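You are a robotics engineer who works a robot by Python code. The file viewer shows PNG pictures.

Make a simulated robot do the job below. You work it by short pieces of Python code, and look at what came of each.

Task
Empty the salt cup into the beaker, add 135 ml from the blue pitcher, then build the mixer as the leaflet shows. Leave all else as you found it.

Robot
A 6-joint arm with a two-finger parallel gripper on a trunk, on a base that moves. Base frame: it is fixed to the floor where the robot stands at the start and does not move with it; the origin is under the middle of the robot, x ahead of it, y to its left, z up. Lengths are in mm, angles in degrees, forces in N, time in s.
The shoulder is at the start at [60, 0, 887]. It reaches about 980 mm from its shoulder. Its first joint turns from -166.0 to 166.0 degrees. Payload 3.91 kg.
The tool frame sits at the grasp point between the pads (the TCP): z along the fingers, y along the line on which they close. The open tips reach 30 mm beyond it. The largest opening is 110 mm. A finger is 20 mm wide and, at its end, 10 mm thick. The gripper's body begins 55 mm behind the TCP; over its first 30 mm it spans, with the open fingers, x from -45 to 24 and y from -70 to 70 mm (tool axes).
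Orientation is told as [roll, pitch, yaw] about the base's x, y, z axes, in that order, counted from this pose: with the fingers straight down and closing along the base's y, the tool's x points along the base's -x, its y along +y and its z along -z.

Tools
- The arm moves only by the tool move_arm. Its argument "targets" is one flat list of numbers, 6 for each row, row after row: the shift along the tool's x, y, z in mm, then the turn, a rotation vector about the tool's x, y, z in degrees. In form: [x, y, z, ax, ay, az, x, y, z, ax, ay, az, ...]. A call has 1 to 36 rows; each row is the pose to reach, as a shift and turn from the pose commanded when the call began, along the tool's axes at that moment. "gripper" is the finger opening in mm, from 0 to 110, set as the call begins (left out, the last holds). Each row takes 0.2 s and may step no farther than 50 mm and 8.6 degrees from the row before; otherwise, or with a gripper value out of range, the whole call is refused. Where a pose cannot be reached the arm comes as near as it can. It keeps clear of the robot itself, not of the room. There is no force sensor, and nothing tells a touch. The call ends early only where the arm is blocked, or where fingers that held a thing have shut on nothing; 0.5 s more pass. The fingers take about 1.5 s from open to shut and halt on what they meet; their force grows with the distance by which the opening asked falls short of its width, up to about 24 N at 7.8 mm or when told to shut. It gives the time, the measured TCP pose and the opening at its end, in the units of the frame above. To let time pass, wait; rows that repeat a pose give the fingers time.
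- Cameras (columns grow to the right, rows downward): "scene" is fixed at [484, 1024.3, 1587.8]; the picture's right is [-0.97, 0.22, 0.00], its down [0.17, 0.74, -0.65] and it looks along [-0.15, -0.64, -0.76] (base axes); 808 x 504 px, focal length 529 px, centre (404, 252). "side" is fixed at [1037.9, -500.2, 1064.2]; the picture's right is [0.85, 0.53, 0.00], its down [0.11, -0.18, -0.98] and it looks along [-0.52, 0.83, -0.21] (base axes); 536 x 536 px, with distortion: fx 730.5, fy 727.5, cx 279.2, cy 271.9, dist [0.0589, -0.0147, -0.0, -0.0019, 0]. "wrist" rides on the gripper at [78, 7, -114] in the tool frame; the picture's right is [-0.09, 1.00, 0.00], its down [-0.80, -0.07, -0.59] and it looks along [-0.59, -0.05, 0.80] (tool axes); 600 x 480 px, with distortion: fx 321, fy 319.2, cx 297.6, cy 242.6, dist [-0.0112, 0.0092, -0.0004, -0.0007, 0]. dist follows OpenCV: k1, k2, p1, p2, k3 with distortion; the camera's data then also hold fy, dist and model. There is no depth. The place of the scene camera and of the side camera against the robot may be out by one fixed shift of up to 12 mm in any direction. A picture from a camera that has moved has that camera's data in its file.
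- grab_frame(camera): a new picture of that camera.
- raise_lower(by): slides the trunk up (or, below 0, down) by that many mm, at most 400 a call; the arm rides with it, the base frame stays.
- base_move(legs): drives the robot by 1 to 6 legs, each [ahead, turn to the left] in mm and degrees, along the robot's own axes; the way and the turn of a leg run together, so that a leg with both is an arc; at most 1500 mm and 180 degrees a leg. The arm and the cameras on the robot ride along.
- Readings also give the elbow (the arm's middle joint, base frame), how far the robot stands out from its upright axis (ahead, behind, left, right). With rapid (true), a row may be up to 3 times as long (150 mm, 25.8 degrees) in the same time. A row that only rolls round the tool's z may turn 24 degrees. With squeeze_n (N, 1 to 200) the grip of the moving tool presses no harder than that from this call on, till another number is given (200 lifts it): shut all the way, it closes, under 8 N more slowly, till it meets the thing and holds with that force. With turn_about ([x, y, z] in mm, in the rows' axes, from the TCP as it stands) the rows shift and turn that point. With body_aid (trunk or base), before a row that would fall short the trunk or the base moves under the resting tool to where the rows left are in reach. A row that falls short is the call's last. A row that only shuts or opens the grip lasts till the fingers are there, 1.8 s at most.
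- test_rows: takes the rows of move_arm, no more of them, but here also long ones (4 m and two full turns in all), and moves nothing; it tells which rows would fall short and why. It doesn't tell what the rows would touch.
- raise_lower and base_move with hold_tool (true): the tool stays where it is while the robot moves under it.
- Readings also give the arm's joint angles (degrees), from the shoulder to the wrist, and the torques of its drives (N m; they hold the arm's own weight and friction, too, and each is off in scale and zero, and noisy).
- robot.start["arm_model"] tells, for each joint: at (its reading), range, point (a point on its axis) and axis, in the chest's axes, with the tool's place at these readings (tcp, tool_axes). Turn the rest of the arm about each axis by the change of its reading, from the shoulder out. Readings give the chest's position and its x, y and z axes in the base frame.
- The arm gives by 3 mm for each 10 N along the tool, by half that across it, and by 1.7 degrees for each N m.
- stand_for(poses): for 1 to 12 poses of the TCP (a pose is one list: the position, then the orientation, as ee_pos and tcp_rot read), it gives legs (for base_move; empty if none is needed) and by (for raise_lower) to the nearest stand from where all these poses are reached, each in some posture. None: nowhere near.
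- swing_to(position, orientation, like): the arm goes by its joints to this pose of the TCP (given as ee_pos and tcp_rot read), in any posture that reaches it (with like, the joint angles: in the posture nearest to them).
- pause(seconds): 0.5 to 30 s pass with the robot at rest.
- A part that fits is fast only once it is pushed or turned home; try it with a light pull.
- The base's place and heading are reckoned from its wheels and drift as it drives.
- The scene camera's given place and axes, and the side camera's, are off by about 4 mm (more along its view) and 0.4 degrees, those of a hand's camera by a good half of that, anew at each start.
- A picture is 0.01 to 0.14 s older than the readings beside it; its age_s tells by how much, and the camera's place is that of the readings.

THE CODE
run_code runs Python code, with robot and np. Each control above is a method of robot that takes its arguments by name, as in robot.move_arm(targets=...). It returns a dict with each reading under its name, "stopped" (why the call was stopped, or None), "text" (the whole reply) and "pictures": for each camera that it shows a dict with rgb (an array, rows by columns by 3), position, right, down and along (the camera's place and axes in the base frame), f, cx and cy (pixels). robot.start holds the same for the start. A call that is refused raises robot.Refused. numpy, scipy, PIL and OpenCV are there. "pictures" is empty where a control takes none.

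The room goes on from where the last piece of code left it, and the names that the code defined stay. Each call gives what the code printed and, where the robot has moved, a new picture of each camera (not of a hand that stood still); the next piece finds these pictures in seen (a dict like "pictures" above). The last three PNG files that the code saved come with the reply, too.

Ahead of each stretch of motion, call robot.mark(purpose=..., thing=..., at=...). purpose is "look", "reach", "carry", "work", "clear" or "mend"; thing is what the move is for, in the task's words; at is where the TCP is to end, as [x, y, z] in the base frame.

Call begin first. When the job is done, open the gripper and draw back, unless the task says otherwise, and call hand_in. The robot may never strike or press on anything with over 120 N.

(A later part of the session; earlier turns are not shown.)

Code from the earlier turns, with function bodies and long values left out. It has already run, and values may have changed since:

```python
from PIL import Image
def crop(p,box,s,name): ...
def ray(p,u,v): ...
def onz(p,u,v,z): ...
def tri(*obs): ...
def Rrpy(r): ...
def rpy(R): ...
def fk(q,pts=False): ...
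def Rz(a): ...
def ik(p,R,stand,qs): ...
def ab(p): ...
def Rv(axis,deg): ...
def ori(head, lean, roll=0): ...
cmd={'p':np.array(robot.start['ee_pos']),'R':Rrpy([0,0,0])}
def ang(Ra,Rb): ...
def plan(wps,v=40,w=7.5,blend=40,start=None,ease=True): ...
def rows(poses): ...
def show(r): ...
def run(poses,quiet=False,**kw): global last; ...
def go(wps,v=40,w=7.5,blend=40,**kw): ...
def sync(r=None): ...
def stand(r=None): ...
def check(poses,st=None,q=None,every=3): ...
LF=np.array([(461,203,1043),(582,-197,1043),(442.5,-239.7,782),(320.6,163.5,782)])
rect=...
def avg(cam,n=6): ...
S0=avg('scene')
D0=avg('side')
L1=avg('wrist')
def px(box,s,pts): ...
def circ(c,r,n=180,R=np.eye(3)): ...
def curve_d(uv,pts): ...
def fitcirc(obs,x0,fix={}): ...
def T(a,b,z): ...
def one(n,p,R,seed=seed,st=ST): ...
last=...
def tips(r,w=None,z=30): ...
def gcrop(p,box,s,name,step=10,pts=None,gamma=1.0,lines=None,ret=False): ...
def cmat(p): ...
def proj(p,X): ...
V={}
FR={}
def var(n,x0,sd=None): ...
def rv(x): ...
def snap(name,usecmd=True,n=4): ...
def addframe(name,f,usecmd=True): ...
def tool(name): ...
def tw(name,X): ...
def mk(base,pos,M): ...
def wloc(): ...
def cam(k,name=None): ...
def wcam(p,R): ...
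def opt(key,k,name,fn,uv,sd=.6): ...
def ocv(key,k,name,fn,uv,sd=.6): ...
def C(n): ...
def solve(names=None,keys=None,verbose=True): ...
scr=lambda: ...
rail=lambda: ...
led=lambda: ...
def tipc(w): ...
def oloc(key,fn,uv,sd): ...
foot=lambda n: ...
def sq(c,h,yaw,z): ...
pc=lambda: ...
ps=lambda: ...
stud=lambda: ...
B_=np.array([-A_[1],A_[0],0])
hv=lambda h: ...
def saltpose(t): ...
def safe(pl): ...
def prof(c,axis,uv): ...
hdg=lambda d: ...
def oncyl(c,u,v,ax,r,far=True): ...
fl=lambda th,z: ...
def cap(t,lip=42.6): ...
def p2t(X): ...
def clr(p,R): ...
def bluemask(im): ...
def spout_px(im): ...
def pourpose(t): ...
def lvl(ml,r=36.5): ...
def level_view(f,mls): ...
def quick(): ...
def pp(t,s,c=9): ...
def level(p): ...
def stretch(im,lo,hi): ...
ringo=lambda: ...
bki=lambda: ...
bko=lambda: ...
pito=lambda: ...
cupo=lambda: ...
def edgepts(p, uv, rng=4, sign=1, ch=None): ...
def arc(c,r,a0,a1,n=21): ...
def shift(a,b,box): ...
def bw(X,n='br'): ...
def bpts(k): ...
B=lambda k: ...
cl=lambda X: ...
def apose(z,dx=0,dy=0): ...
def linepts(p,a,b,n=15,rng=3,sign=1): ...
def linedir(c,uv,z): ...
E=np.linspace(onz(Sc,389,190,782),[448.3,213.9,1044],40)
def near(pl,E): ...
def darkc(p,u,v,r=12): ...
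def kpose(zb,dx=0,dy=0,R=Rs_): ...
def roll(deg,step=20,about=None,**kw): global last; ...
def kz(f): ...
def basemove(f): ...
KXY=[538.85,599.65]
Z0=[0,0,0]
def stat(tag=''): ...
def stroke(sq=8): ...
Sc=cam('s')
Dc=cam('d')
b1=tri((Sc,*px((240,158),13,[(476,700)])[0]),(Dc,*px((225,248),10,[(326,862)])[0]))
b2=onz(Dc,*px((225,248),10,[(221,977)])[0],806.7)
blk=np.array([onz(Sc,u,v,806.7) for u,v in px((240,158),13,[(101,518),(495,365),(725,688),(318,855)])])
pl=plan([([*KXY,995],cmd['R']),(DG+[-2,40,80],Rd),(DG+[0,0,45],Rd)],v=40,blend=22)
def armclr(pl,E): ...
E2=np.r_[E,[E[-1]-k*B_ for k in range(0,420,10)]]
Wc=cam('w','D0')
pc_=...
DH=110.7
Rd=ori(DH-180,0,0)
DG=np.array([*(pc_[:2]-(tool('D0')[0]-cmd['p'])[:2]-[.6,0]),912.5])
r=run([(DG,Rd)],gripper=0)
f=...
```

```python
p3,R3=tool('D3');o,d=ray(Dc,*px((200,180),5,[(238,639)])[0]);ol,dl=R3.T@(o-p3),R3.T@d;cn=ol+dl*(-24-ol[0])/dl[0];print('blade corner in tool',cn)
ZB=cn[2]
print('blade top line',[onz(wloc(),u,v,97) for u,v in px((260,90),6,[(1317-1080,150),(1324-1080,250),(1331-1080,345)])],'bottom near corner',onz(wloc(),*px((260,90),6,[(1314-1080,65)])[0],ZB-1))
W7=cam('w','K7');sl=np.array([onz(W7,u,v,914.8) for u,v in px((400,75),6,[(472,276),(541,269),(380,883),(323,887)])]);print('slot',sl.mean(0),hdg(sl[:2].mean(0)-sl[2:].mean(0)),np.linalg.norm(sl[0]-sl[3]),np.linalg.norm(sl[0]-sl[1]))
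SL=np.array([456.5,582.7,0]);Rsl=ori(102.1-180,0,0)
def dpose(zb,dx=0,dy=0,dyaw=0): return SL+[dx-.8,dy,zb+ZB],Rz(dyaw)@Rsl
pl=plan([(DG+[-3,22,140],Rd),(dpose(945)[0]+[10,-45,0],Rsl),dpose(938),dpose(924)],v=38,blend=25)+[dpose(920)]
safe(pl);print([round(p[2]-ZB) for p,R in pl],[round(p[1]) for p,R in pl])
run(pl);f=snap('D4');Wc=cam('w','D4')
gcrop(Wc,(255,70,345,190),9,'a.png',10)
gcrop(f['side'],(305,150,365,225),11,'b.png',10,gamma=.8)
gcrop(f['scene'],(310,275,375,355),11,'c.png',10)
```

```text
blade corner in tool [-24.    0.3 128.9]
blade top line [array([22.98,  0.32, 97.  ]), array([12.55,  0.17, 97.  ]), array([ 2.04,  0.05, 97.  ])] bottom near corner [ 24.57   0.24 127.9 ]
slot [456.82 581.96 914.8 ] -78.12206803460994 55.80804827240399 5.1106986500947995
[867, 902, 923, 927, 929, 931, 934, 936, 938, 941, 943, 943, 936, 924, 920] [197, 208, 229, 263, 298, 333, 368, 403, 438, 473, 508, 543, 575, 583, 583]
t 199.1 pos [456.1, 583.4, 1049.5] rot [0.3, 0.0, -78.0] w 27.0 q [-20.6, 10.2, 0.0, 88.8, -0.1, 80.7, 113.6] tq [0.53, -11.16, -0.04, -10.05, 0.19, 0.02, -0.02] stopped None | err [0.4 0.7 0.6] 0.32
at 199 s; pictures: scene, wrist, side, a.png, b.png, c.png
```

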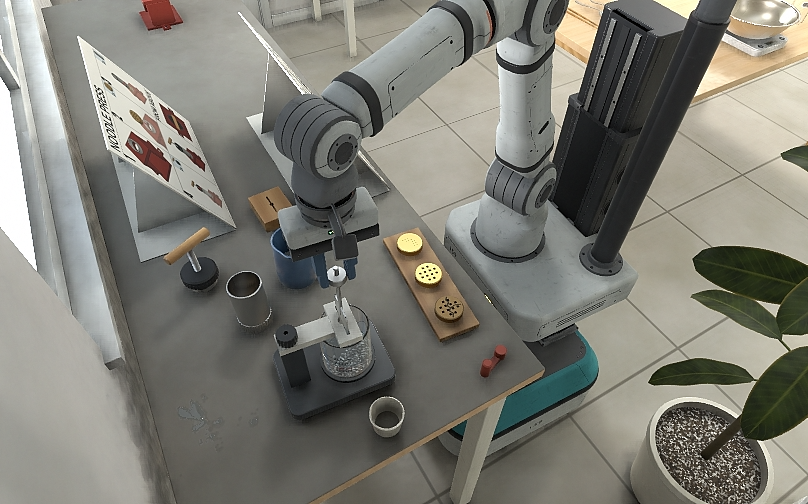

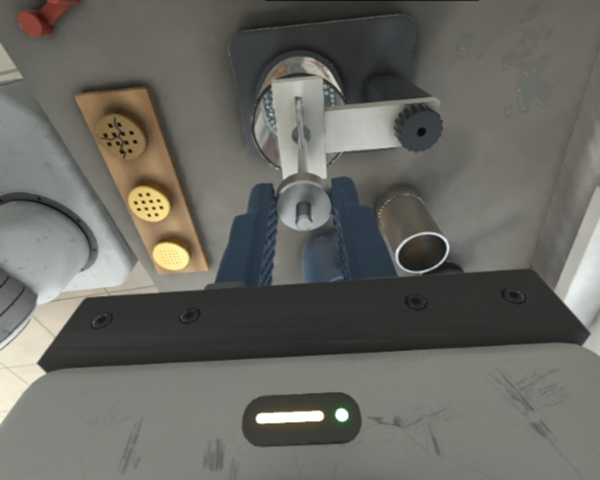

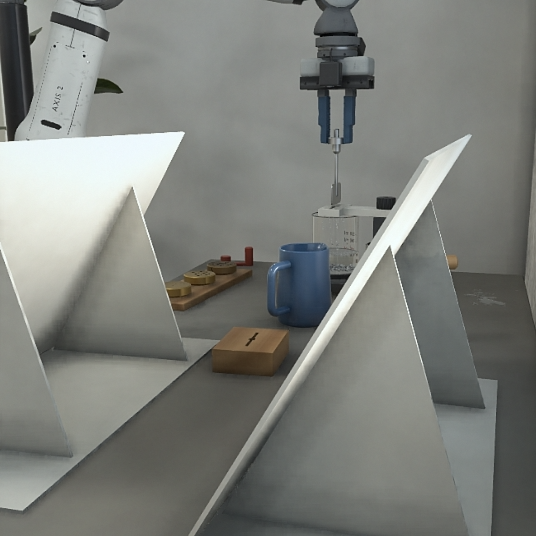

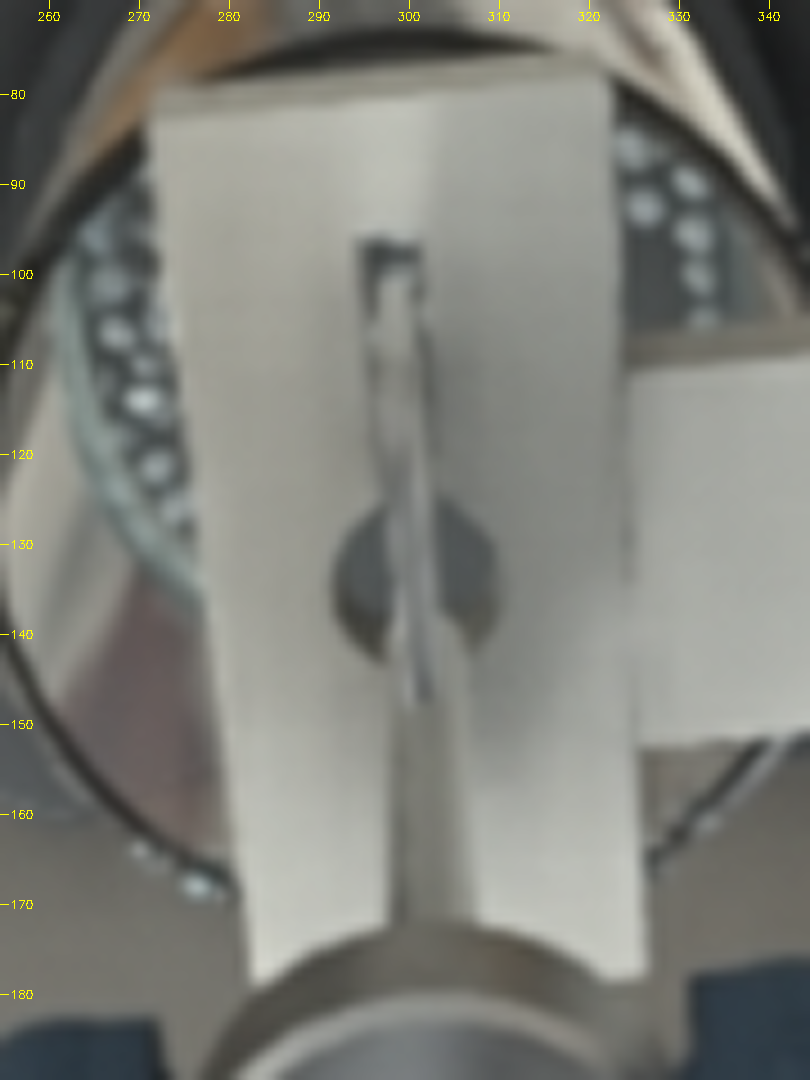

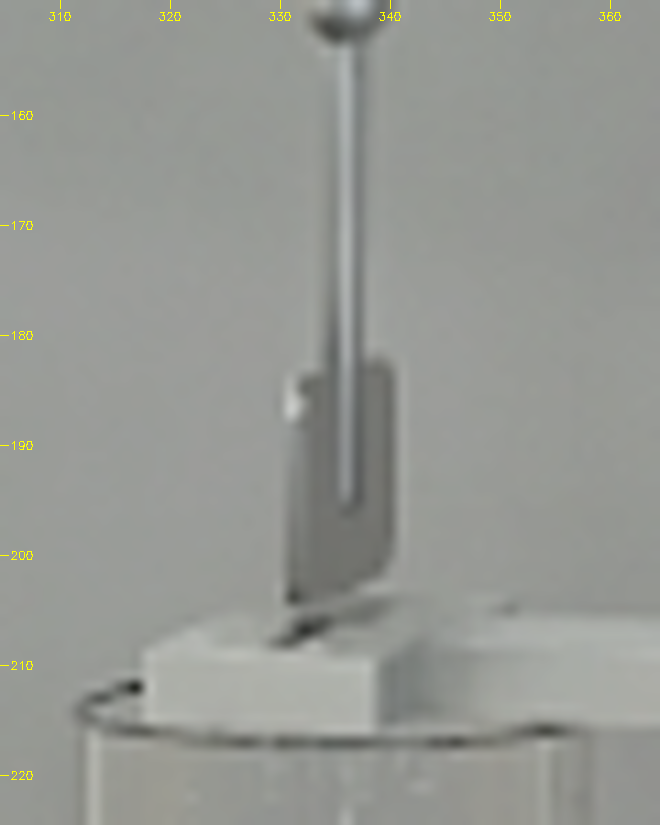

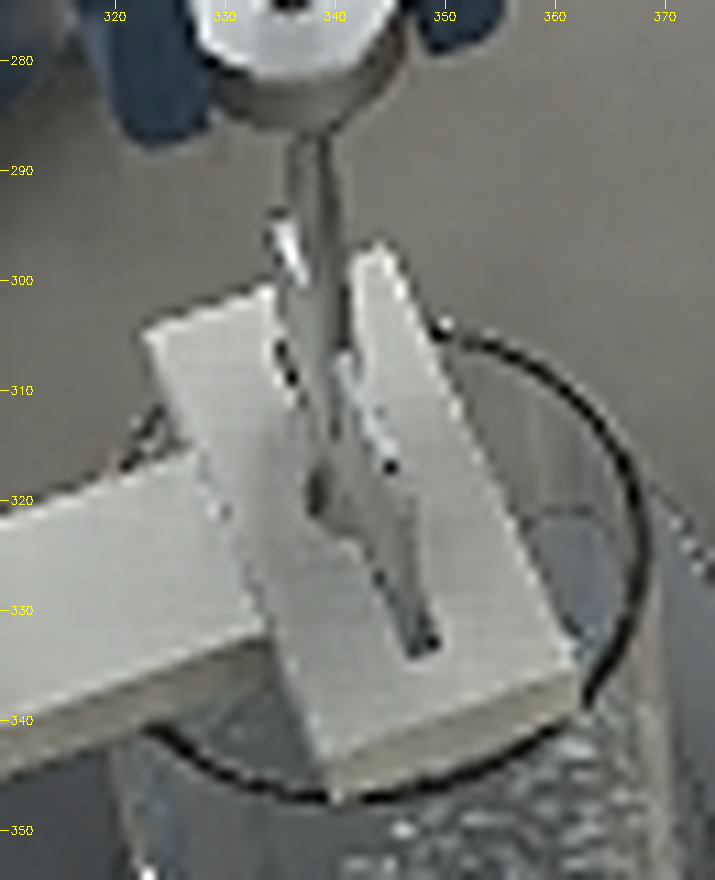

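```python
bore=fitcirc([(Wc,px((255,70),9,[(331,585),(345,535),(380,503),(455,501),(488,535),(501,585),(488,628),(345,632),(380,663)]))],[456,582,914.8,7.4],{2:914.8})[0]
ax=tw('D4',[0,.1,ZB]);print('bore',bore,'axis',ax,linedir(Wc,linepts(Wc,(272,90),(282,172),sign=-1),914.8),linedir(Wc,linepts(Wc,(325.2,155),(326.4,175),sign=1),914.8)[0],hdg(tool('D4')[1][:,0]))
dx,dy=(bore[:2]-ax[:2]);print(dx,dy)
robot.mark(purpose='work',thing='paddle',at=[456.5,582.7,947])
run([dpose(z,dx,dy) for z in(918,915.5,913,909,903)]);f=snap('D5')
s=shift(FR['D4']['wrist'],f['wrist'],(285,195,322,232));print(s)
if abs(last['ee_pos'][2]-cmd['p'][2])<2.5 and abs(s).max()<1:
    run([dpose(z,dx,dy) for z in(895,882,868,854,842,835,833)]);f=snap('D6');Wc=cam('w','D6')
gcrop(f['wrist'],(250,100,360,270),6,'a.png',10)
gcrop(f['side'],(305,170,365,285),8,'b.png',10,gamma=.8)
```

```text
bore [456.36 582.21 914.8    7.34] axis [456.48 583.47 919.67] (np.float64(102.15), array([437.89, 581.57, 914.8 ])) 102.41 102.05568352614657
-0.12505770689750761 -1.2595859055705887
t 200.6 pos [456.4, 581.3, 1031.6] rot [0.2, 0.0, -78.0] w 27.0 q [-20.5, 10.2, 0.0, 91.4, -0.1, 78.2, 113.4] tq [0.59, -11.1, 0.29, -10.36, 0.09, -0.05, -0.06] stopped None | err [ 0.83 -0.14 -0.3 ] 0.22
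[-0.    0.08]
t 202.2 pos [455.8, 581.5, 960.8] rot [0.2, 0.0, -78.0] w 27.0 q [-20.5, 12.1, 0.0, 100.0, -0.1, 67.7, 113.5] tq [0.29, -11.99, -0.06, -9.76, 0.02, 0.05, -0.02] stopped None | err [ 0.23  0.06 -1.1 ] 0.22
at 204 s; pictures: scene, wrist, side, a.png, b.png
```

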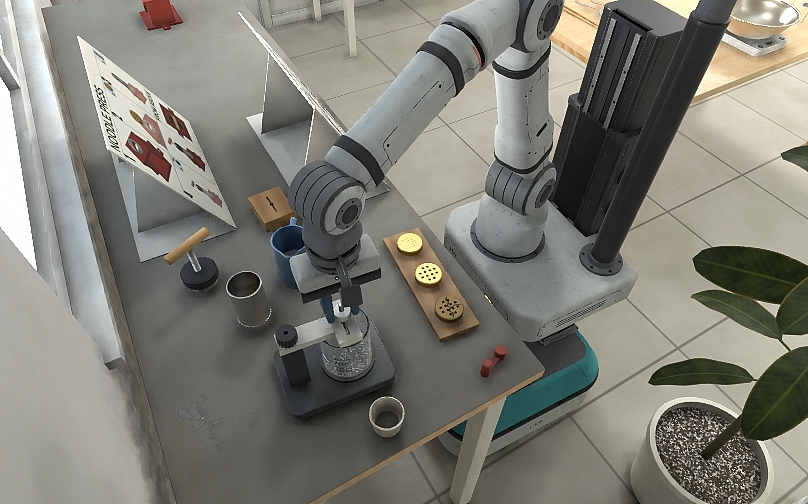

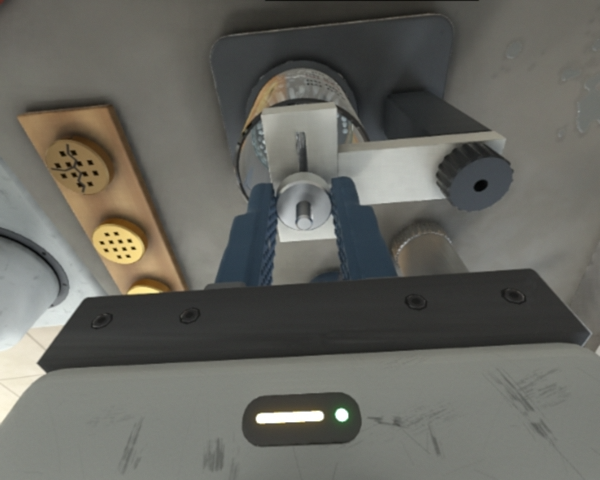

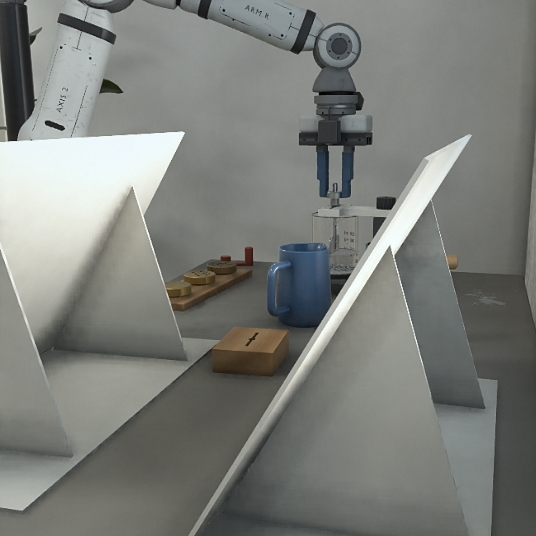

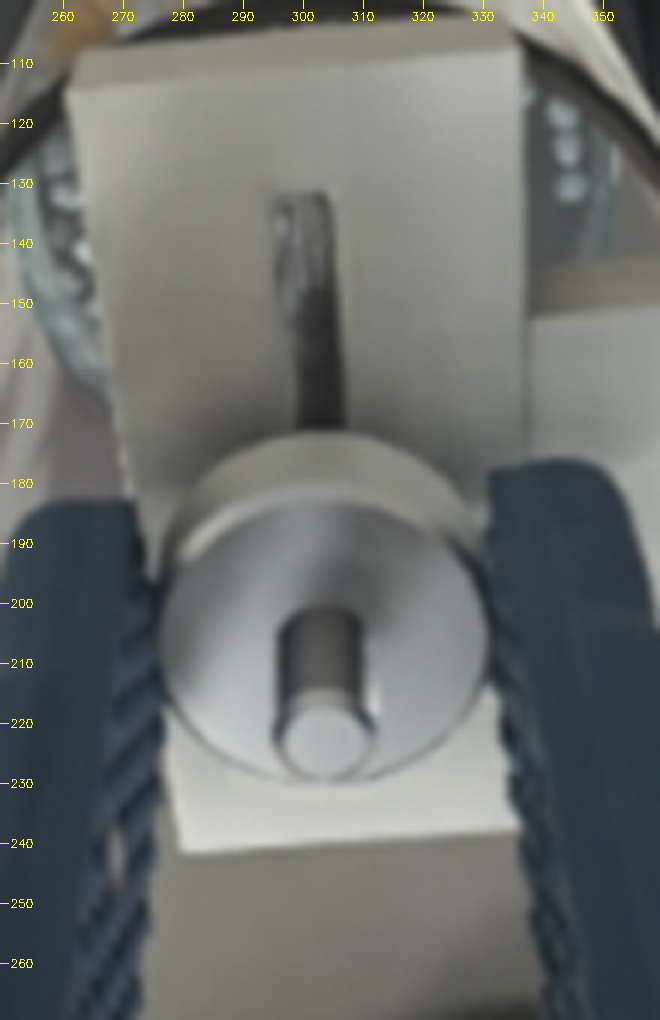

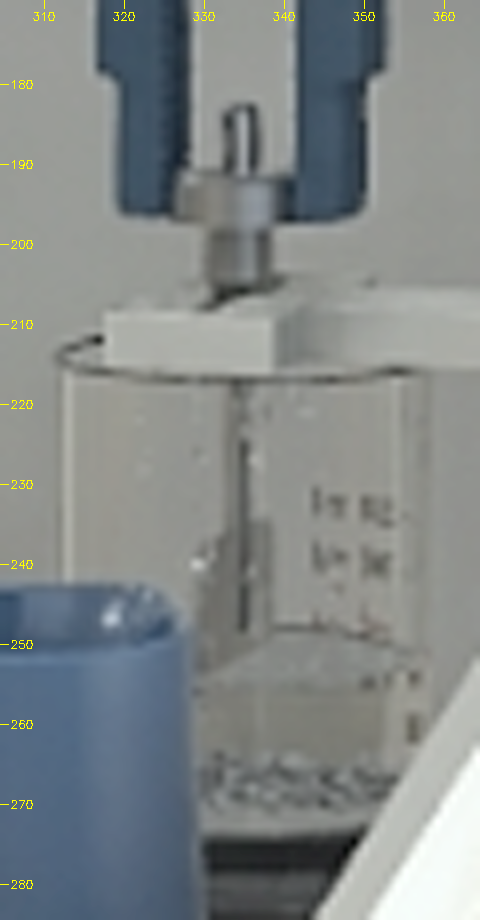

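```python
hc=np.array([onz(Wc,u,v,914.8) for u,v in px((250,100),6,[(66,92),(522,47),(181,854),(301,192)])]);cen=(hc[1]+hc[2])/2
print(cen,hc[3]-27.9*hv(102.1),hc[:2].mean(0)-38*hv(102.1),np.linalg.norm(hc[0]-hc[1]),np.linalg.norm(hc[0]-hc[2]))
stub=onz(wloc(),*px((250,100),6,[(326,741)])[0],8.2);ax=tw('D6',[stub[0],stub[1],45]);print(stub,ax)
e=np.clip(cen[:2]-ax[:2],-1,1)*.8;print(e);dx+=e[0];dy+=e[1]
run([dpose(z,dx,dy) for z in(831.5,829.5,827,823.5,820.5,818,816)]);f=snap('D7',False);Wc=cam('w','D7')
print(shift(FR['D4']['wrist'],f['wrist'],(285,195,322,232)),shift(FR['D6']['side'],f['side'],(296,95,376,150)))
gcrop(f['wrist'],(250,100,360,270),5,'a.png',10)
gcrop(f['side'],(305,180,365,285),9,'b.png',10,gamma=.8)
gcrop(FR['D4']['wrist'],(0,0,100,60),9,'c.png',10)
```

```text
[456.92 581.61 914.8 ] [456.79 581.88 914.8 ] [457.06 581.46 914.8 ] 36.09182723307855 75.63995912080544
[-0.92  0.02  8.2 ] [456.15 580.67 916.22]
[0.62 0.75]
t 205.7 pos [458.5, 582.3, 947.3] rot [0.2, 0.1, -78.0] w 27.0 q [-20.5, 12.9, 0.0, 101.2, 0.0, 65.6, 113.5] tq [0.92, -9.33, 0.16, -7.44, 0.28, -0.09, -0.03] stopped None | err [2.3  0.11 2.4 ] 0.25
[-0.11 -0.03] [0.64 9.44]
at 207 s; pictures: scene, wrist, side, a.png, b.png, c.png
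```

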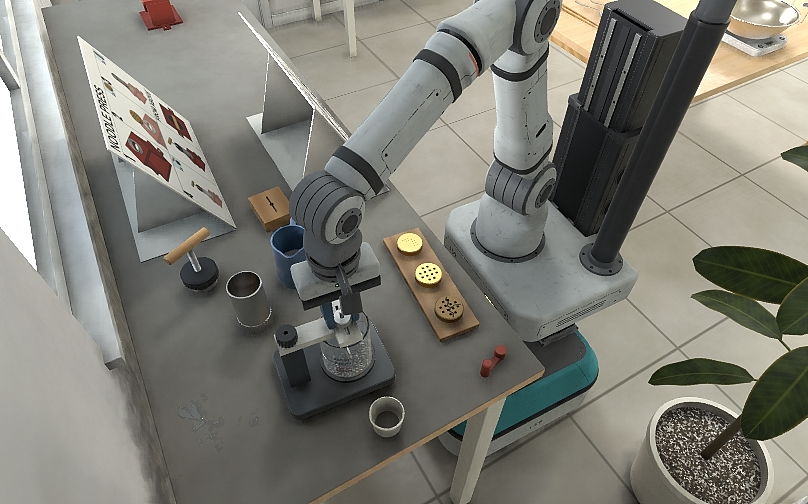

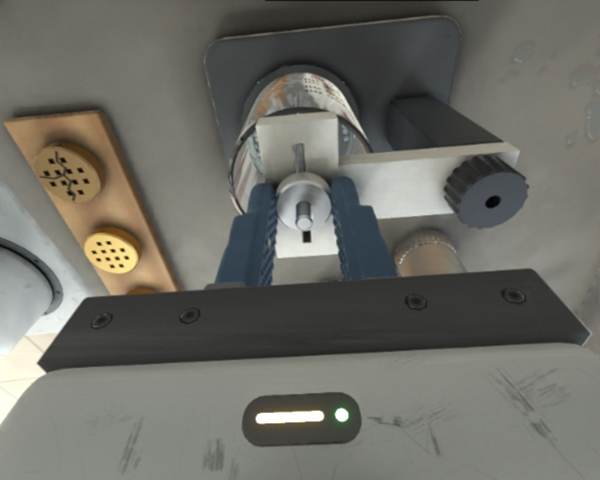

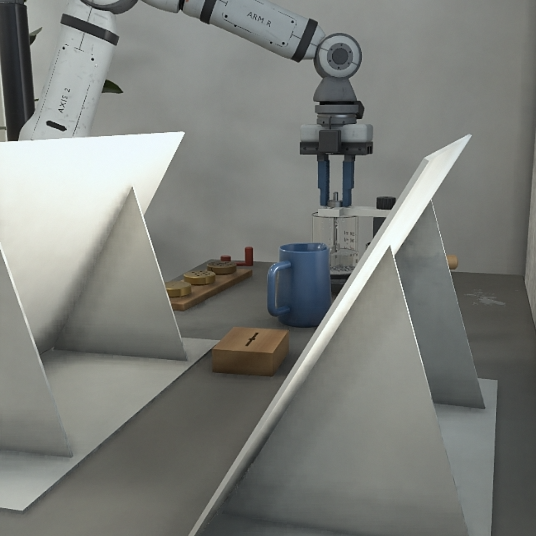

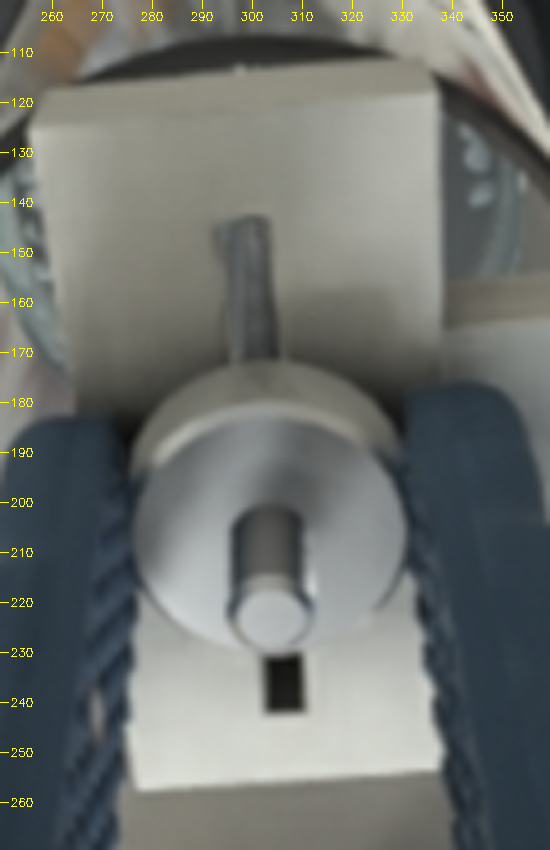

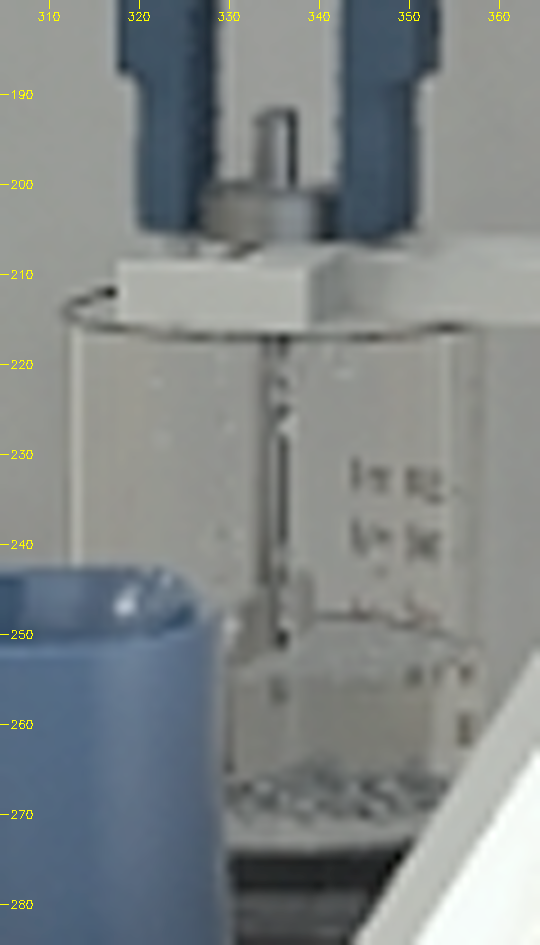

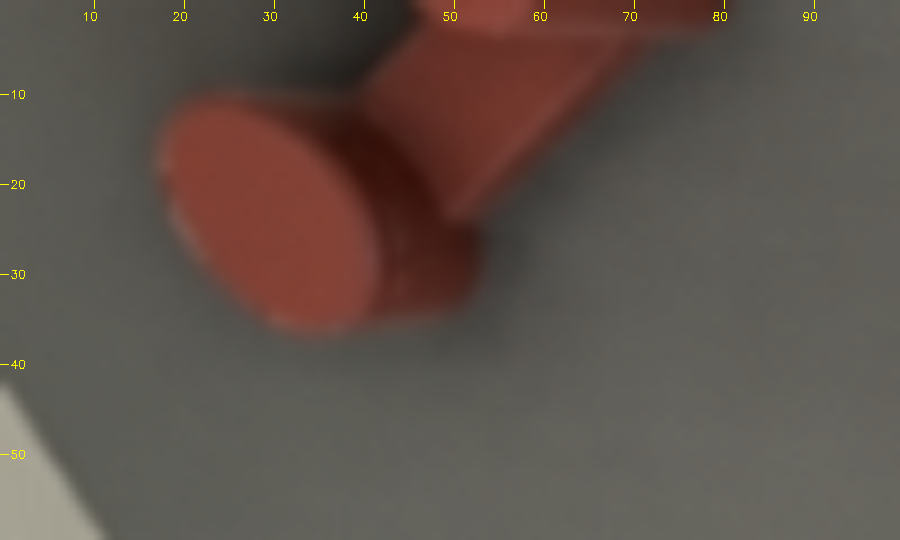

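```python
STUB=tw('D7',[stub[0],stub[1],8.2]);print(STUB)
CH=hdg(V['grip']-V['hub']);Rcr=ori(CH,0,0)
p0=dpose(818,dx,dy)[0]
robot.mark(purpose='clear',thing='paddle',at=(p0+[0,0,42]).tolist())
run([(p0,Rsl)],gripper=42)
pl=plan([(p0+[0,0,42],Rsl),([330,600,965],ori(-20,0,0)),([V['hub'][0]+12,V['hub'][1],900],ori(CH-6,0,0)),([*V['hub'][:2],862],Rcr)],v=38,w=8.3,blend=20)
check(pl[-1:]);safe(pl)
robot.mark(purpose='reach',thing='red crank',at=[*V['hub'][:2].tolist(),813])
run(pl);f=snap('R0');Wc=cam('w','R0')
gcrop(Wc,(240,120,370,290),6,'a.png',10,gamma=.8,lines=[proj(Wc,circ(V['hub'],10)),proj(Wc,circ(V['grip'],8))])
gcrop(f['side'],(305,180,365,225),14,'b.png',10,gamma=.8,pts=proj(Dc,STUB))
Image.fromarray(rect(L1,LF,2800,2000)[1080:1960,700:2640]).save('c.png')
```

```text
[457.85 581.61 938.67]
t 207.8 pos [458.6, 582.3, 947.0] rot [0.2, 0.1, -78.0] w 41.8 q [-20.5, 12.9, 0.0, 101.2, 0.0, 65.6, 113.4] tq [0.12, -11.48, -0.16, -8.89, 0.03, -0.08, 0.02] stopped None | err [2.4  0.11 0.1 ] 0.25
0 [199.83 617.83 862.  ] [-52.07   0.62   0.   131.58  -0.01  47.79  29.35]  dq 84
t 212.0 pos [202.0, 617.7, 859.0] rot [0.0, 0.0, 37.9] w 41.8 q [-51.8, 0.8, 0.0, 131.5, 0.0, 47.8, 28.9] tq [0.71, -7.42, 0.31, -8.08, 0.24, 0.11, 0.04] stopped None | err [ 2.17 -0.13 -3.  ] 0.12
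at 212 s; pictures: scene, wrist, side, a.png, b.png, c.png
```

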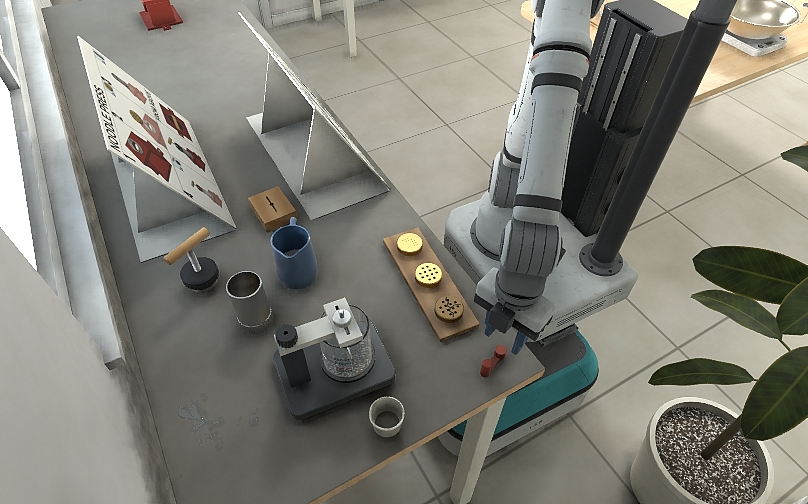

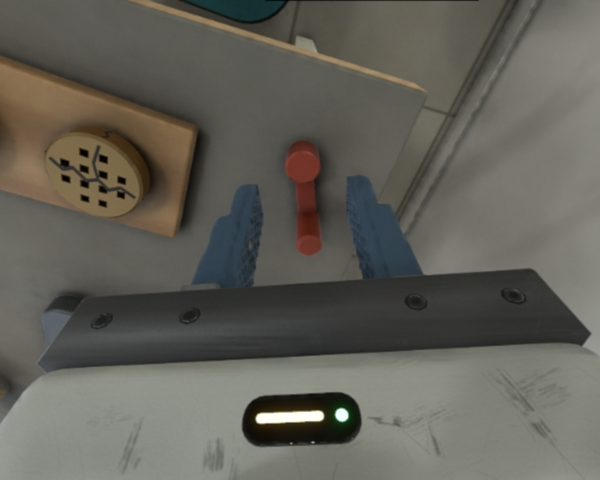

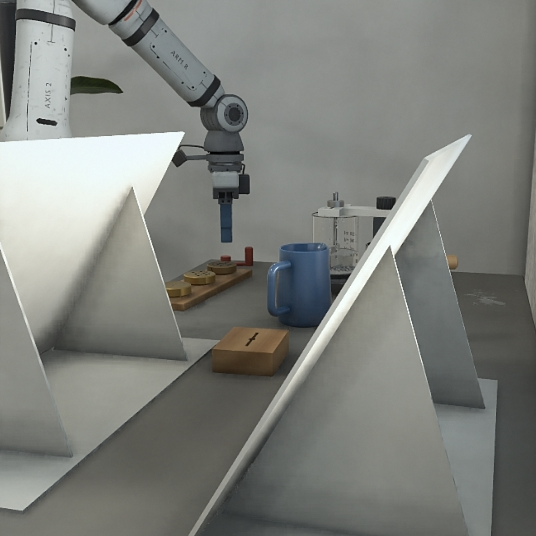

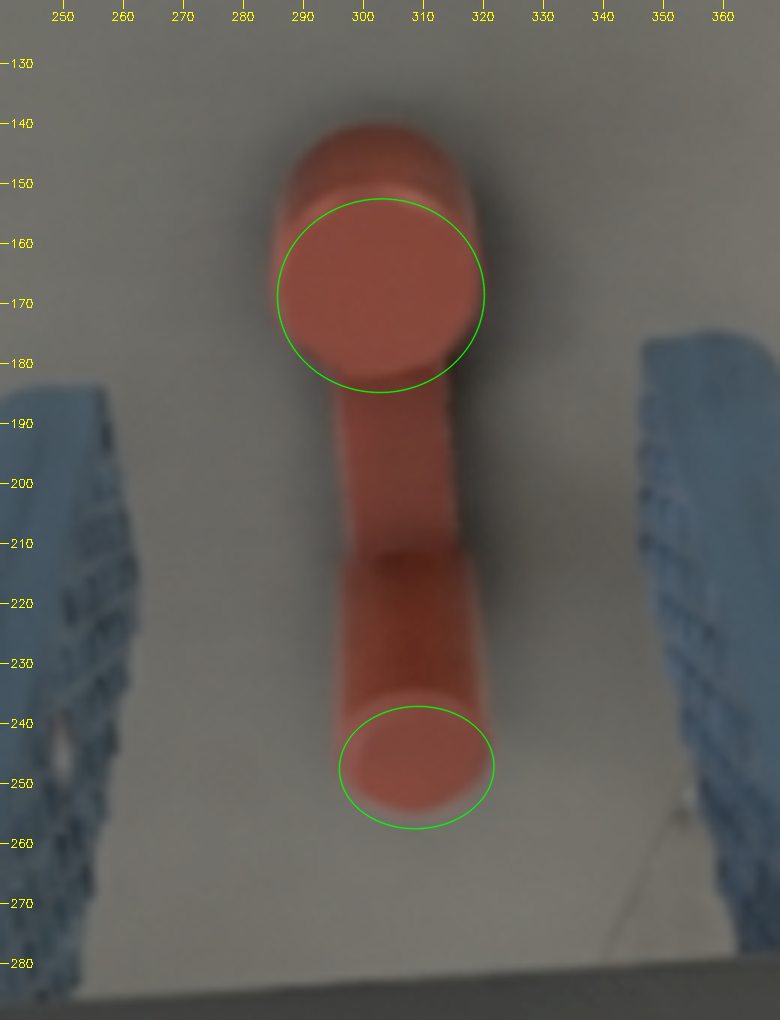

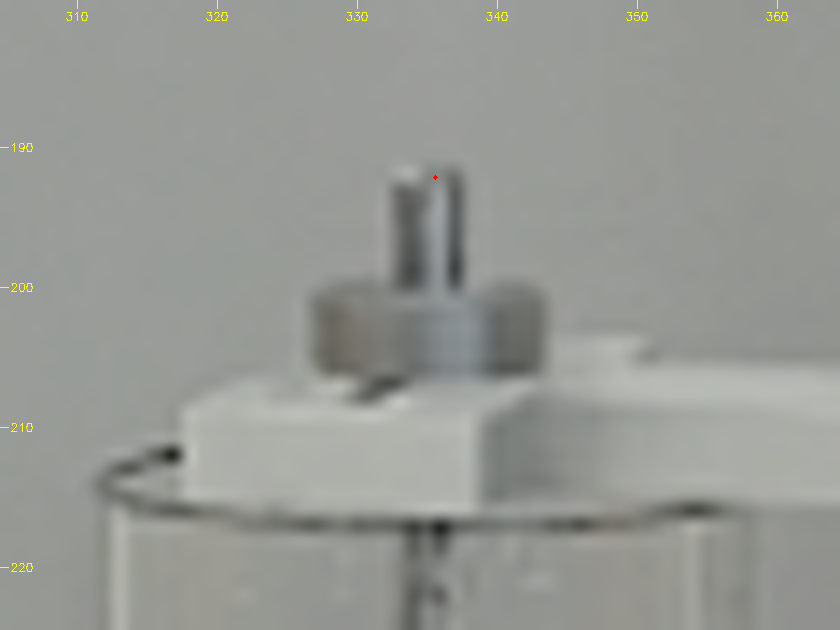

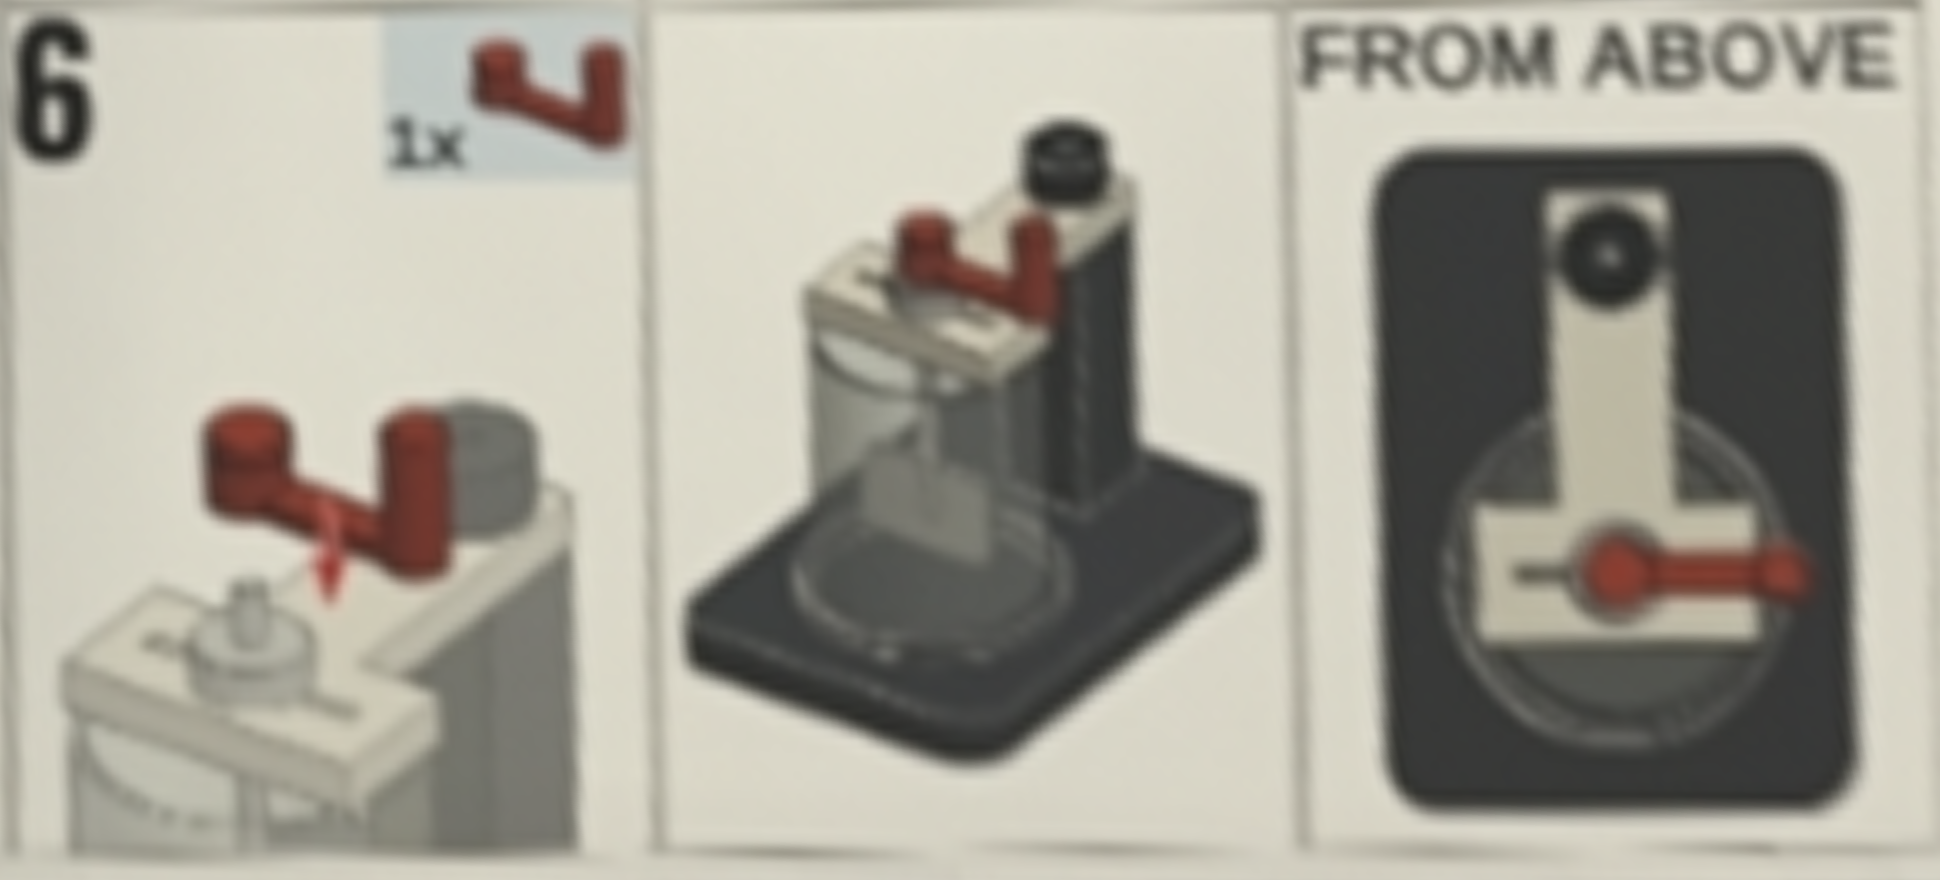

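```python
hb=onz(Wc,*px((240,120),6,[(377,281)])[0],798);print(hb,tool('R0')[0]-cmd['p'])
RG_=np.array([*(hb[:2]-(tool('R0')[0]-cmd['p'])[:2]),814.])
run(plan([(RG_+[0,0,4],Rcr)],v=22)+[(RG_,Rcr)]);f=snap('R1')
r=run([(RG_,Rcr)],gripper=0);f=snap('R2')
ZH=tool('R2')[0][2]-780.2;print('hub underside in tool',ZH)
if 16<r['width']<21.5:
    def rpose(zb,dx=0,dy=0): return np.array([456.4+dx,582.0+dy,zb+ZH]),Rsl
    pl=[(RG_+[0,0,5],Rcr)]+plan([(RG_+[3,0,50],Rcr),([320,600,975],ori(-20,0,0)),(rpose(978)[0]+[-10,0,0],ori(-72,0,0)),rpose(972)],v=38,w=8.3,blend=20,start=(RG_+[0,0,5],Rcr));safe(pl)
    robot.mark(purpose='carry',thing='red crank',at=rpose(925)[0].tolist())
    run(pl);f=snap('R3');Wc=cam('w','R3')
Image.fromarray(np.hstack([gcrop(FR[k]['wrist'],(260,130,350,290),6,None,10,gamma=.8,ret=True) for k in('R1','R2','R3') if k in FR])).save('a.png')
gcrop(f['side'],(305,150,365,225),12,'b.png',10,gamma=.8)
```

```text
[198.5  616.56 798.  ] [ 1.24  0.34 -1.49]
t 213.4 pos [198.0, 615.8, 812.9] rot [0.0, 0.1, 37.8] w 41.8 q [-52.1, 5.5, 0.0, 135.3, 0.1, 39.2, 29.3] tq [0.19, -7.7, -0.02, -6.74, 0.1, 0.03, 0.01] stopped None | err [ 0.75 -0.42 -1.1 ] 0.1
t 214.1 pos [198.0, 615.9, 812.4] rot [0.0, 0.1, 37.8] w 19.1 q [-52.1, 5.6, 0.0, 135.3, 0.1, 39.2, 29.3] tq [0.3, -7.97, 0.25, -7.15, 0.06, 0.08, 0.02] stopped None | err [ 0.75 -0.32 -1.6 ] 0.1
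hub underside in tool 32.88592129457436
t 218.3 pos [456.4, 581.2, 1003.4] rot [0.3, 0.0, -78.0] w 19.0 q [-20.5, 10.8, 0.0, 94.9, -0.1, 74.1, 113.6] tq [0.53, -11.2, -0.05, -9.64, -0.02, 0.0, 0.04] stopped None | err [ 0.   -0.8  -1.49] 0.32
at 218 s; pictures: scene, wrist, side, a.png, b.png
```

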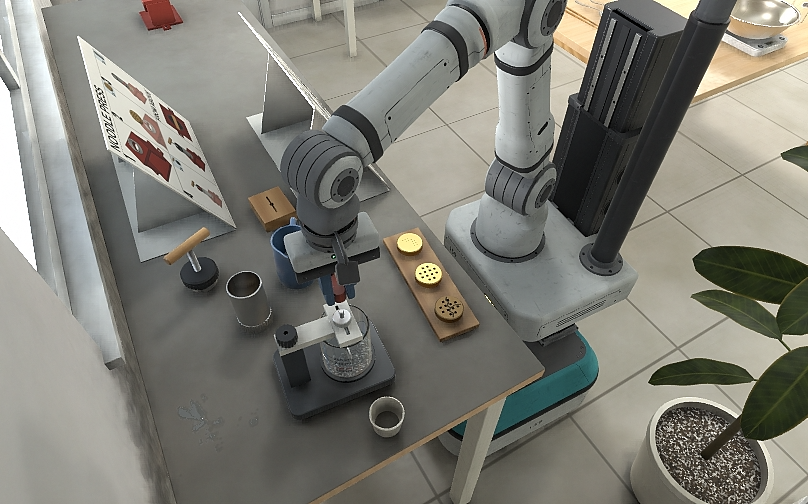

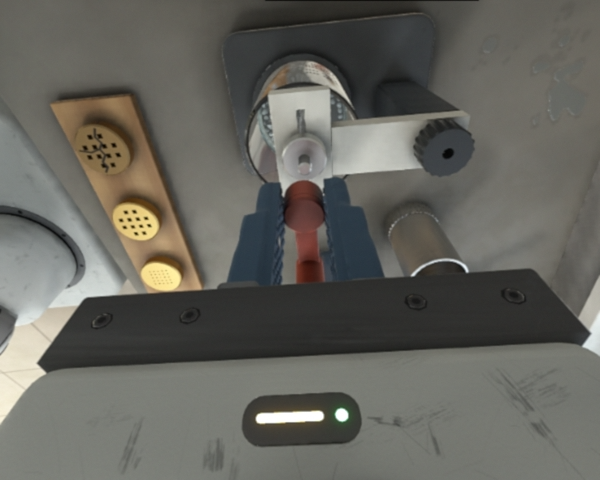

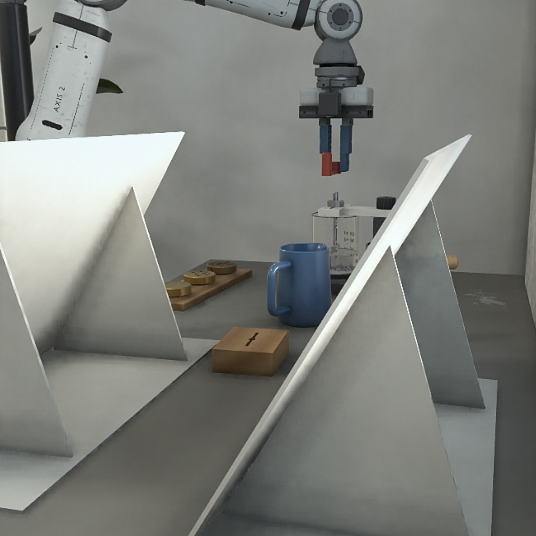

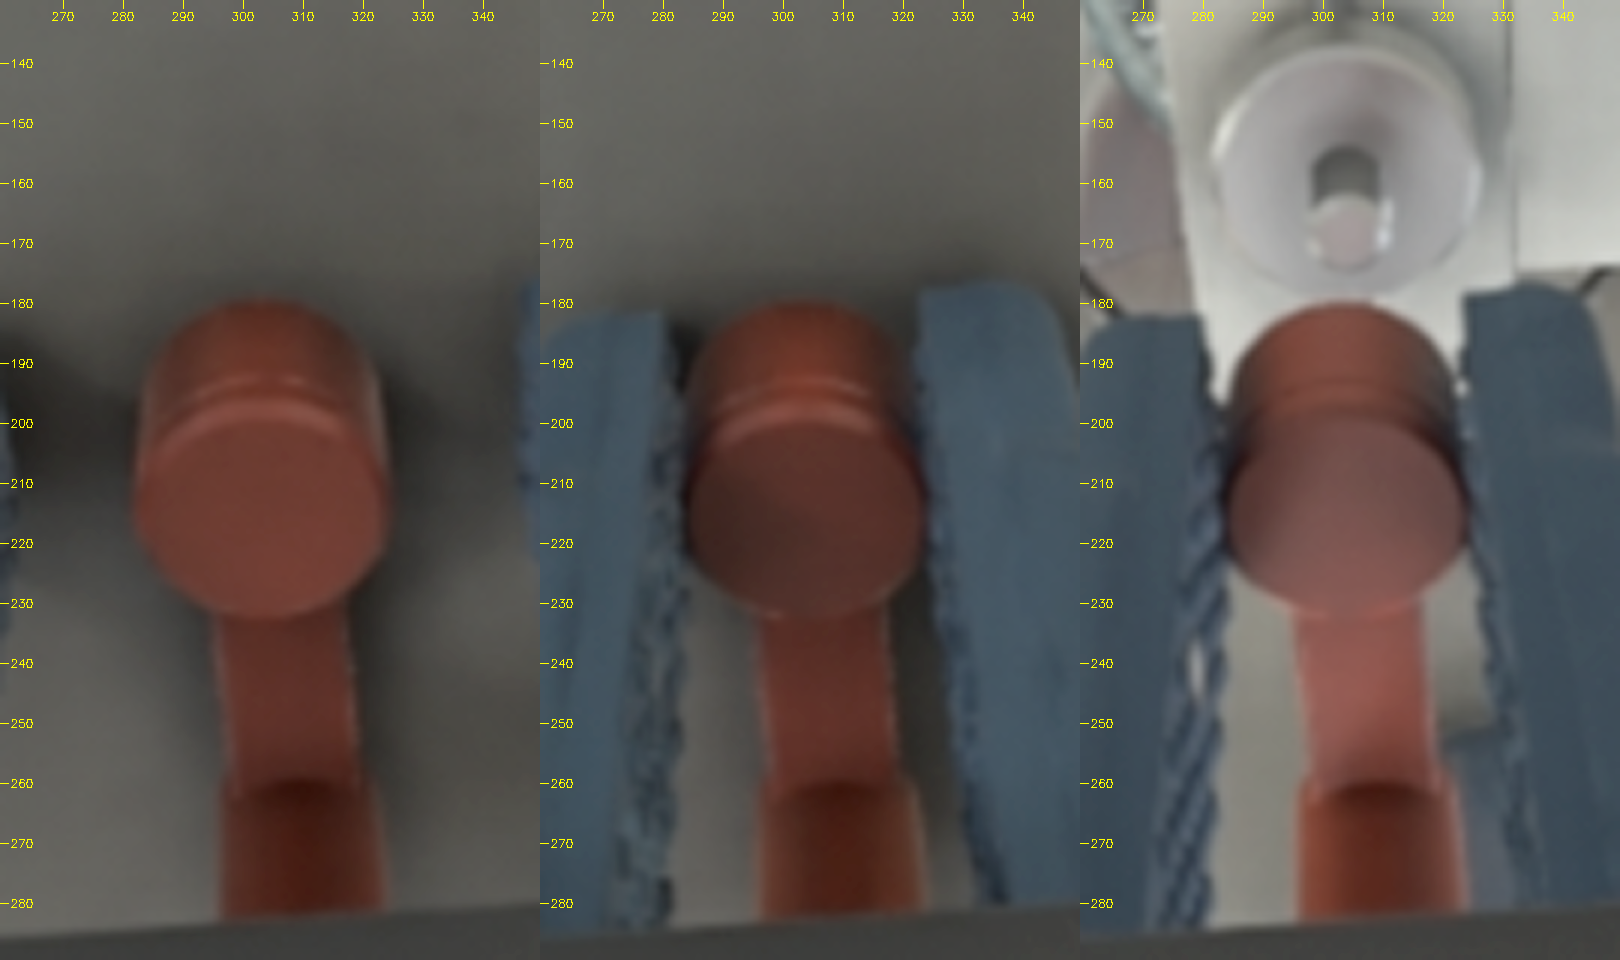

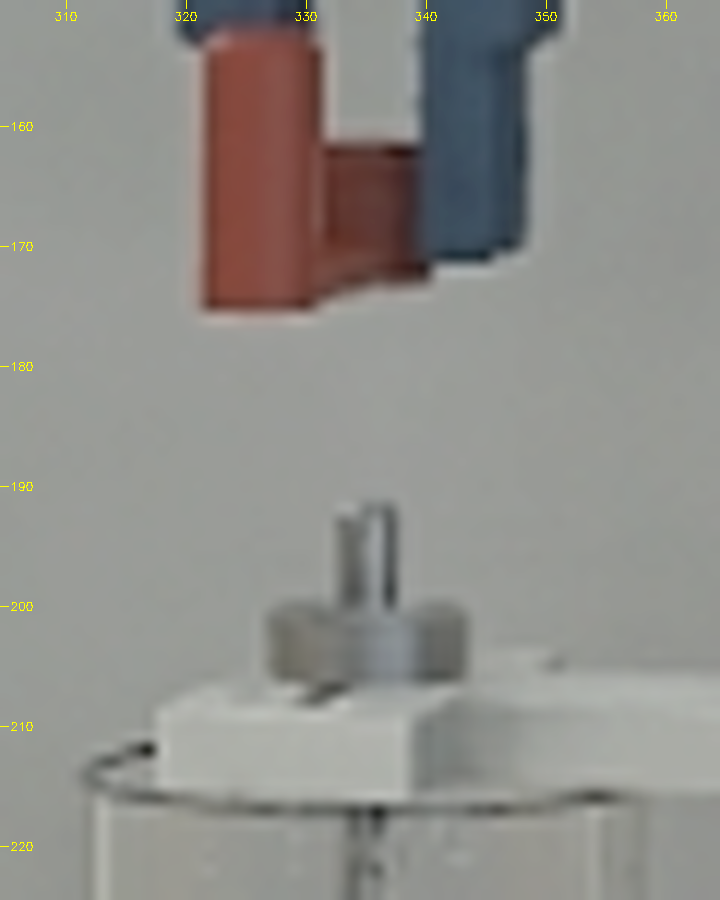

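```python
WL=dict(wloc());WL['rgb']=Wc['rgb']
eh=edgepts(WL,proj(WL,arc([0,0,ZH-.5],10,-55,55)),3,-1);hbT=fitcirc([(WL,eh)],[0,0,ZH-.5,10],{2:ZH-.5,3:10});print('hub foot in tool',hbT,'top',onz(WL,*px((260,130),6,[(1346-1080,509)])[0],ZH-18))
stw=onz(Wc,*px((260,130),6,[(1349-1080,232)])[0],938.9);ax=tw('R3',hbT[0][:3]);print('stub',stw,'hub',ax)
rx,ry=(stw-ax)[:2]
run([rpose(z,rx,ry) for z in(965,954,945,942,941)]);f=snap('R4');Wc=cam('w','R4')
gcrop(Wc,(260,140,350,240),9,'a.png',10,gamma=.8)
gcrop(f['side'],(315,170,355,215),18,'b.png',5,gamma=.8)
gcrop(f['scene'],(320,290,365,340),16,'c.png',5,gamma=.8)
```

```text
hub foot in tool (array([-1.37,  0.09, 32.39, 10.  ]), 0.11) top [-0.46  0.17 14.89]
stub [457.8  583.09 938.9 ] hub [456.83 580.85 971.62]
t 219.6 pos [458.4, 584.1, 972.9] rot [0.3, 0.0, -77.9] w 19.0 q [-20.7, 12.1, 0.0, 98.1, -0.1, 69.6, 113.6] tq [0.32, -10.9, -0.02, -9.35, 0.11, -0.08, 0.02] stopped None | err [ 1.03 -0.14 -0.99] 0.3
at 222 s; pictures: scene, wrist, side, a.png, b.png, c.png
```

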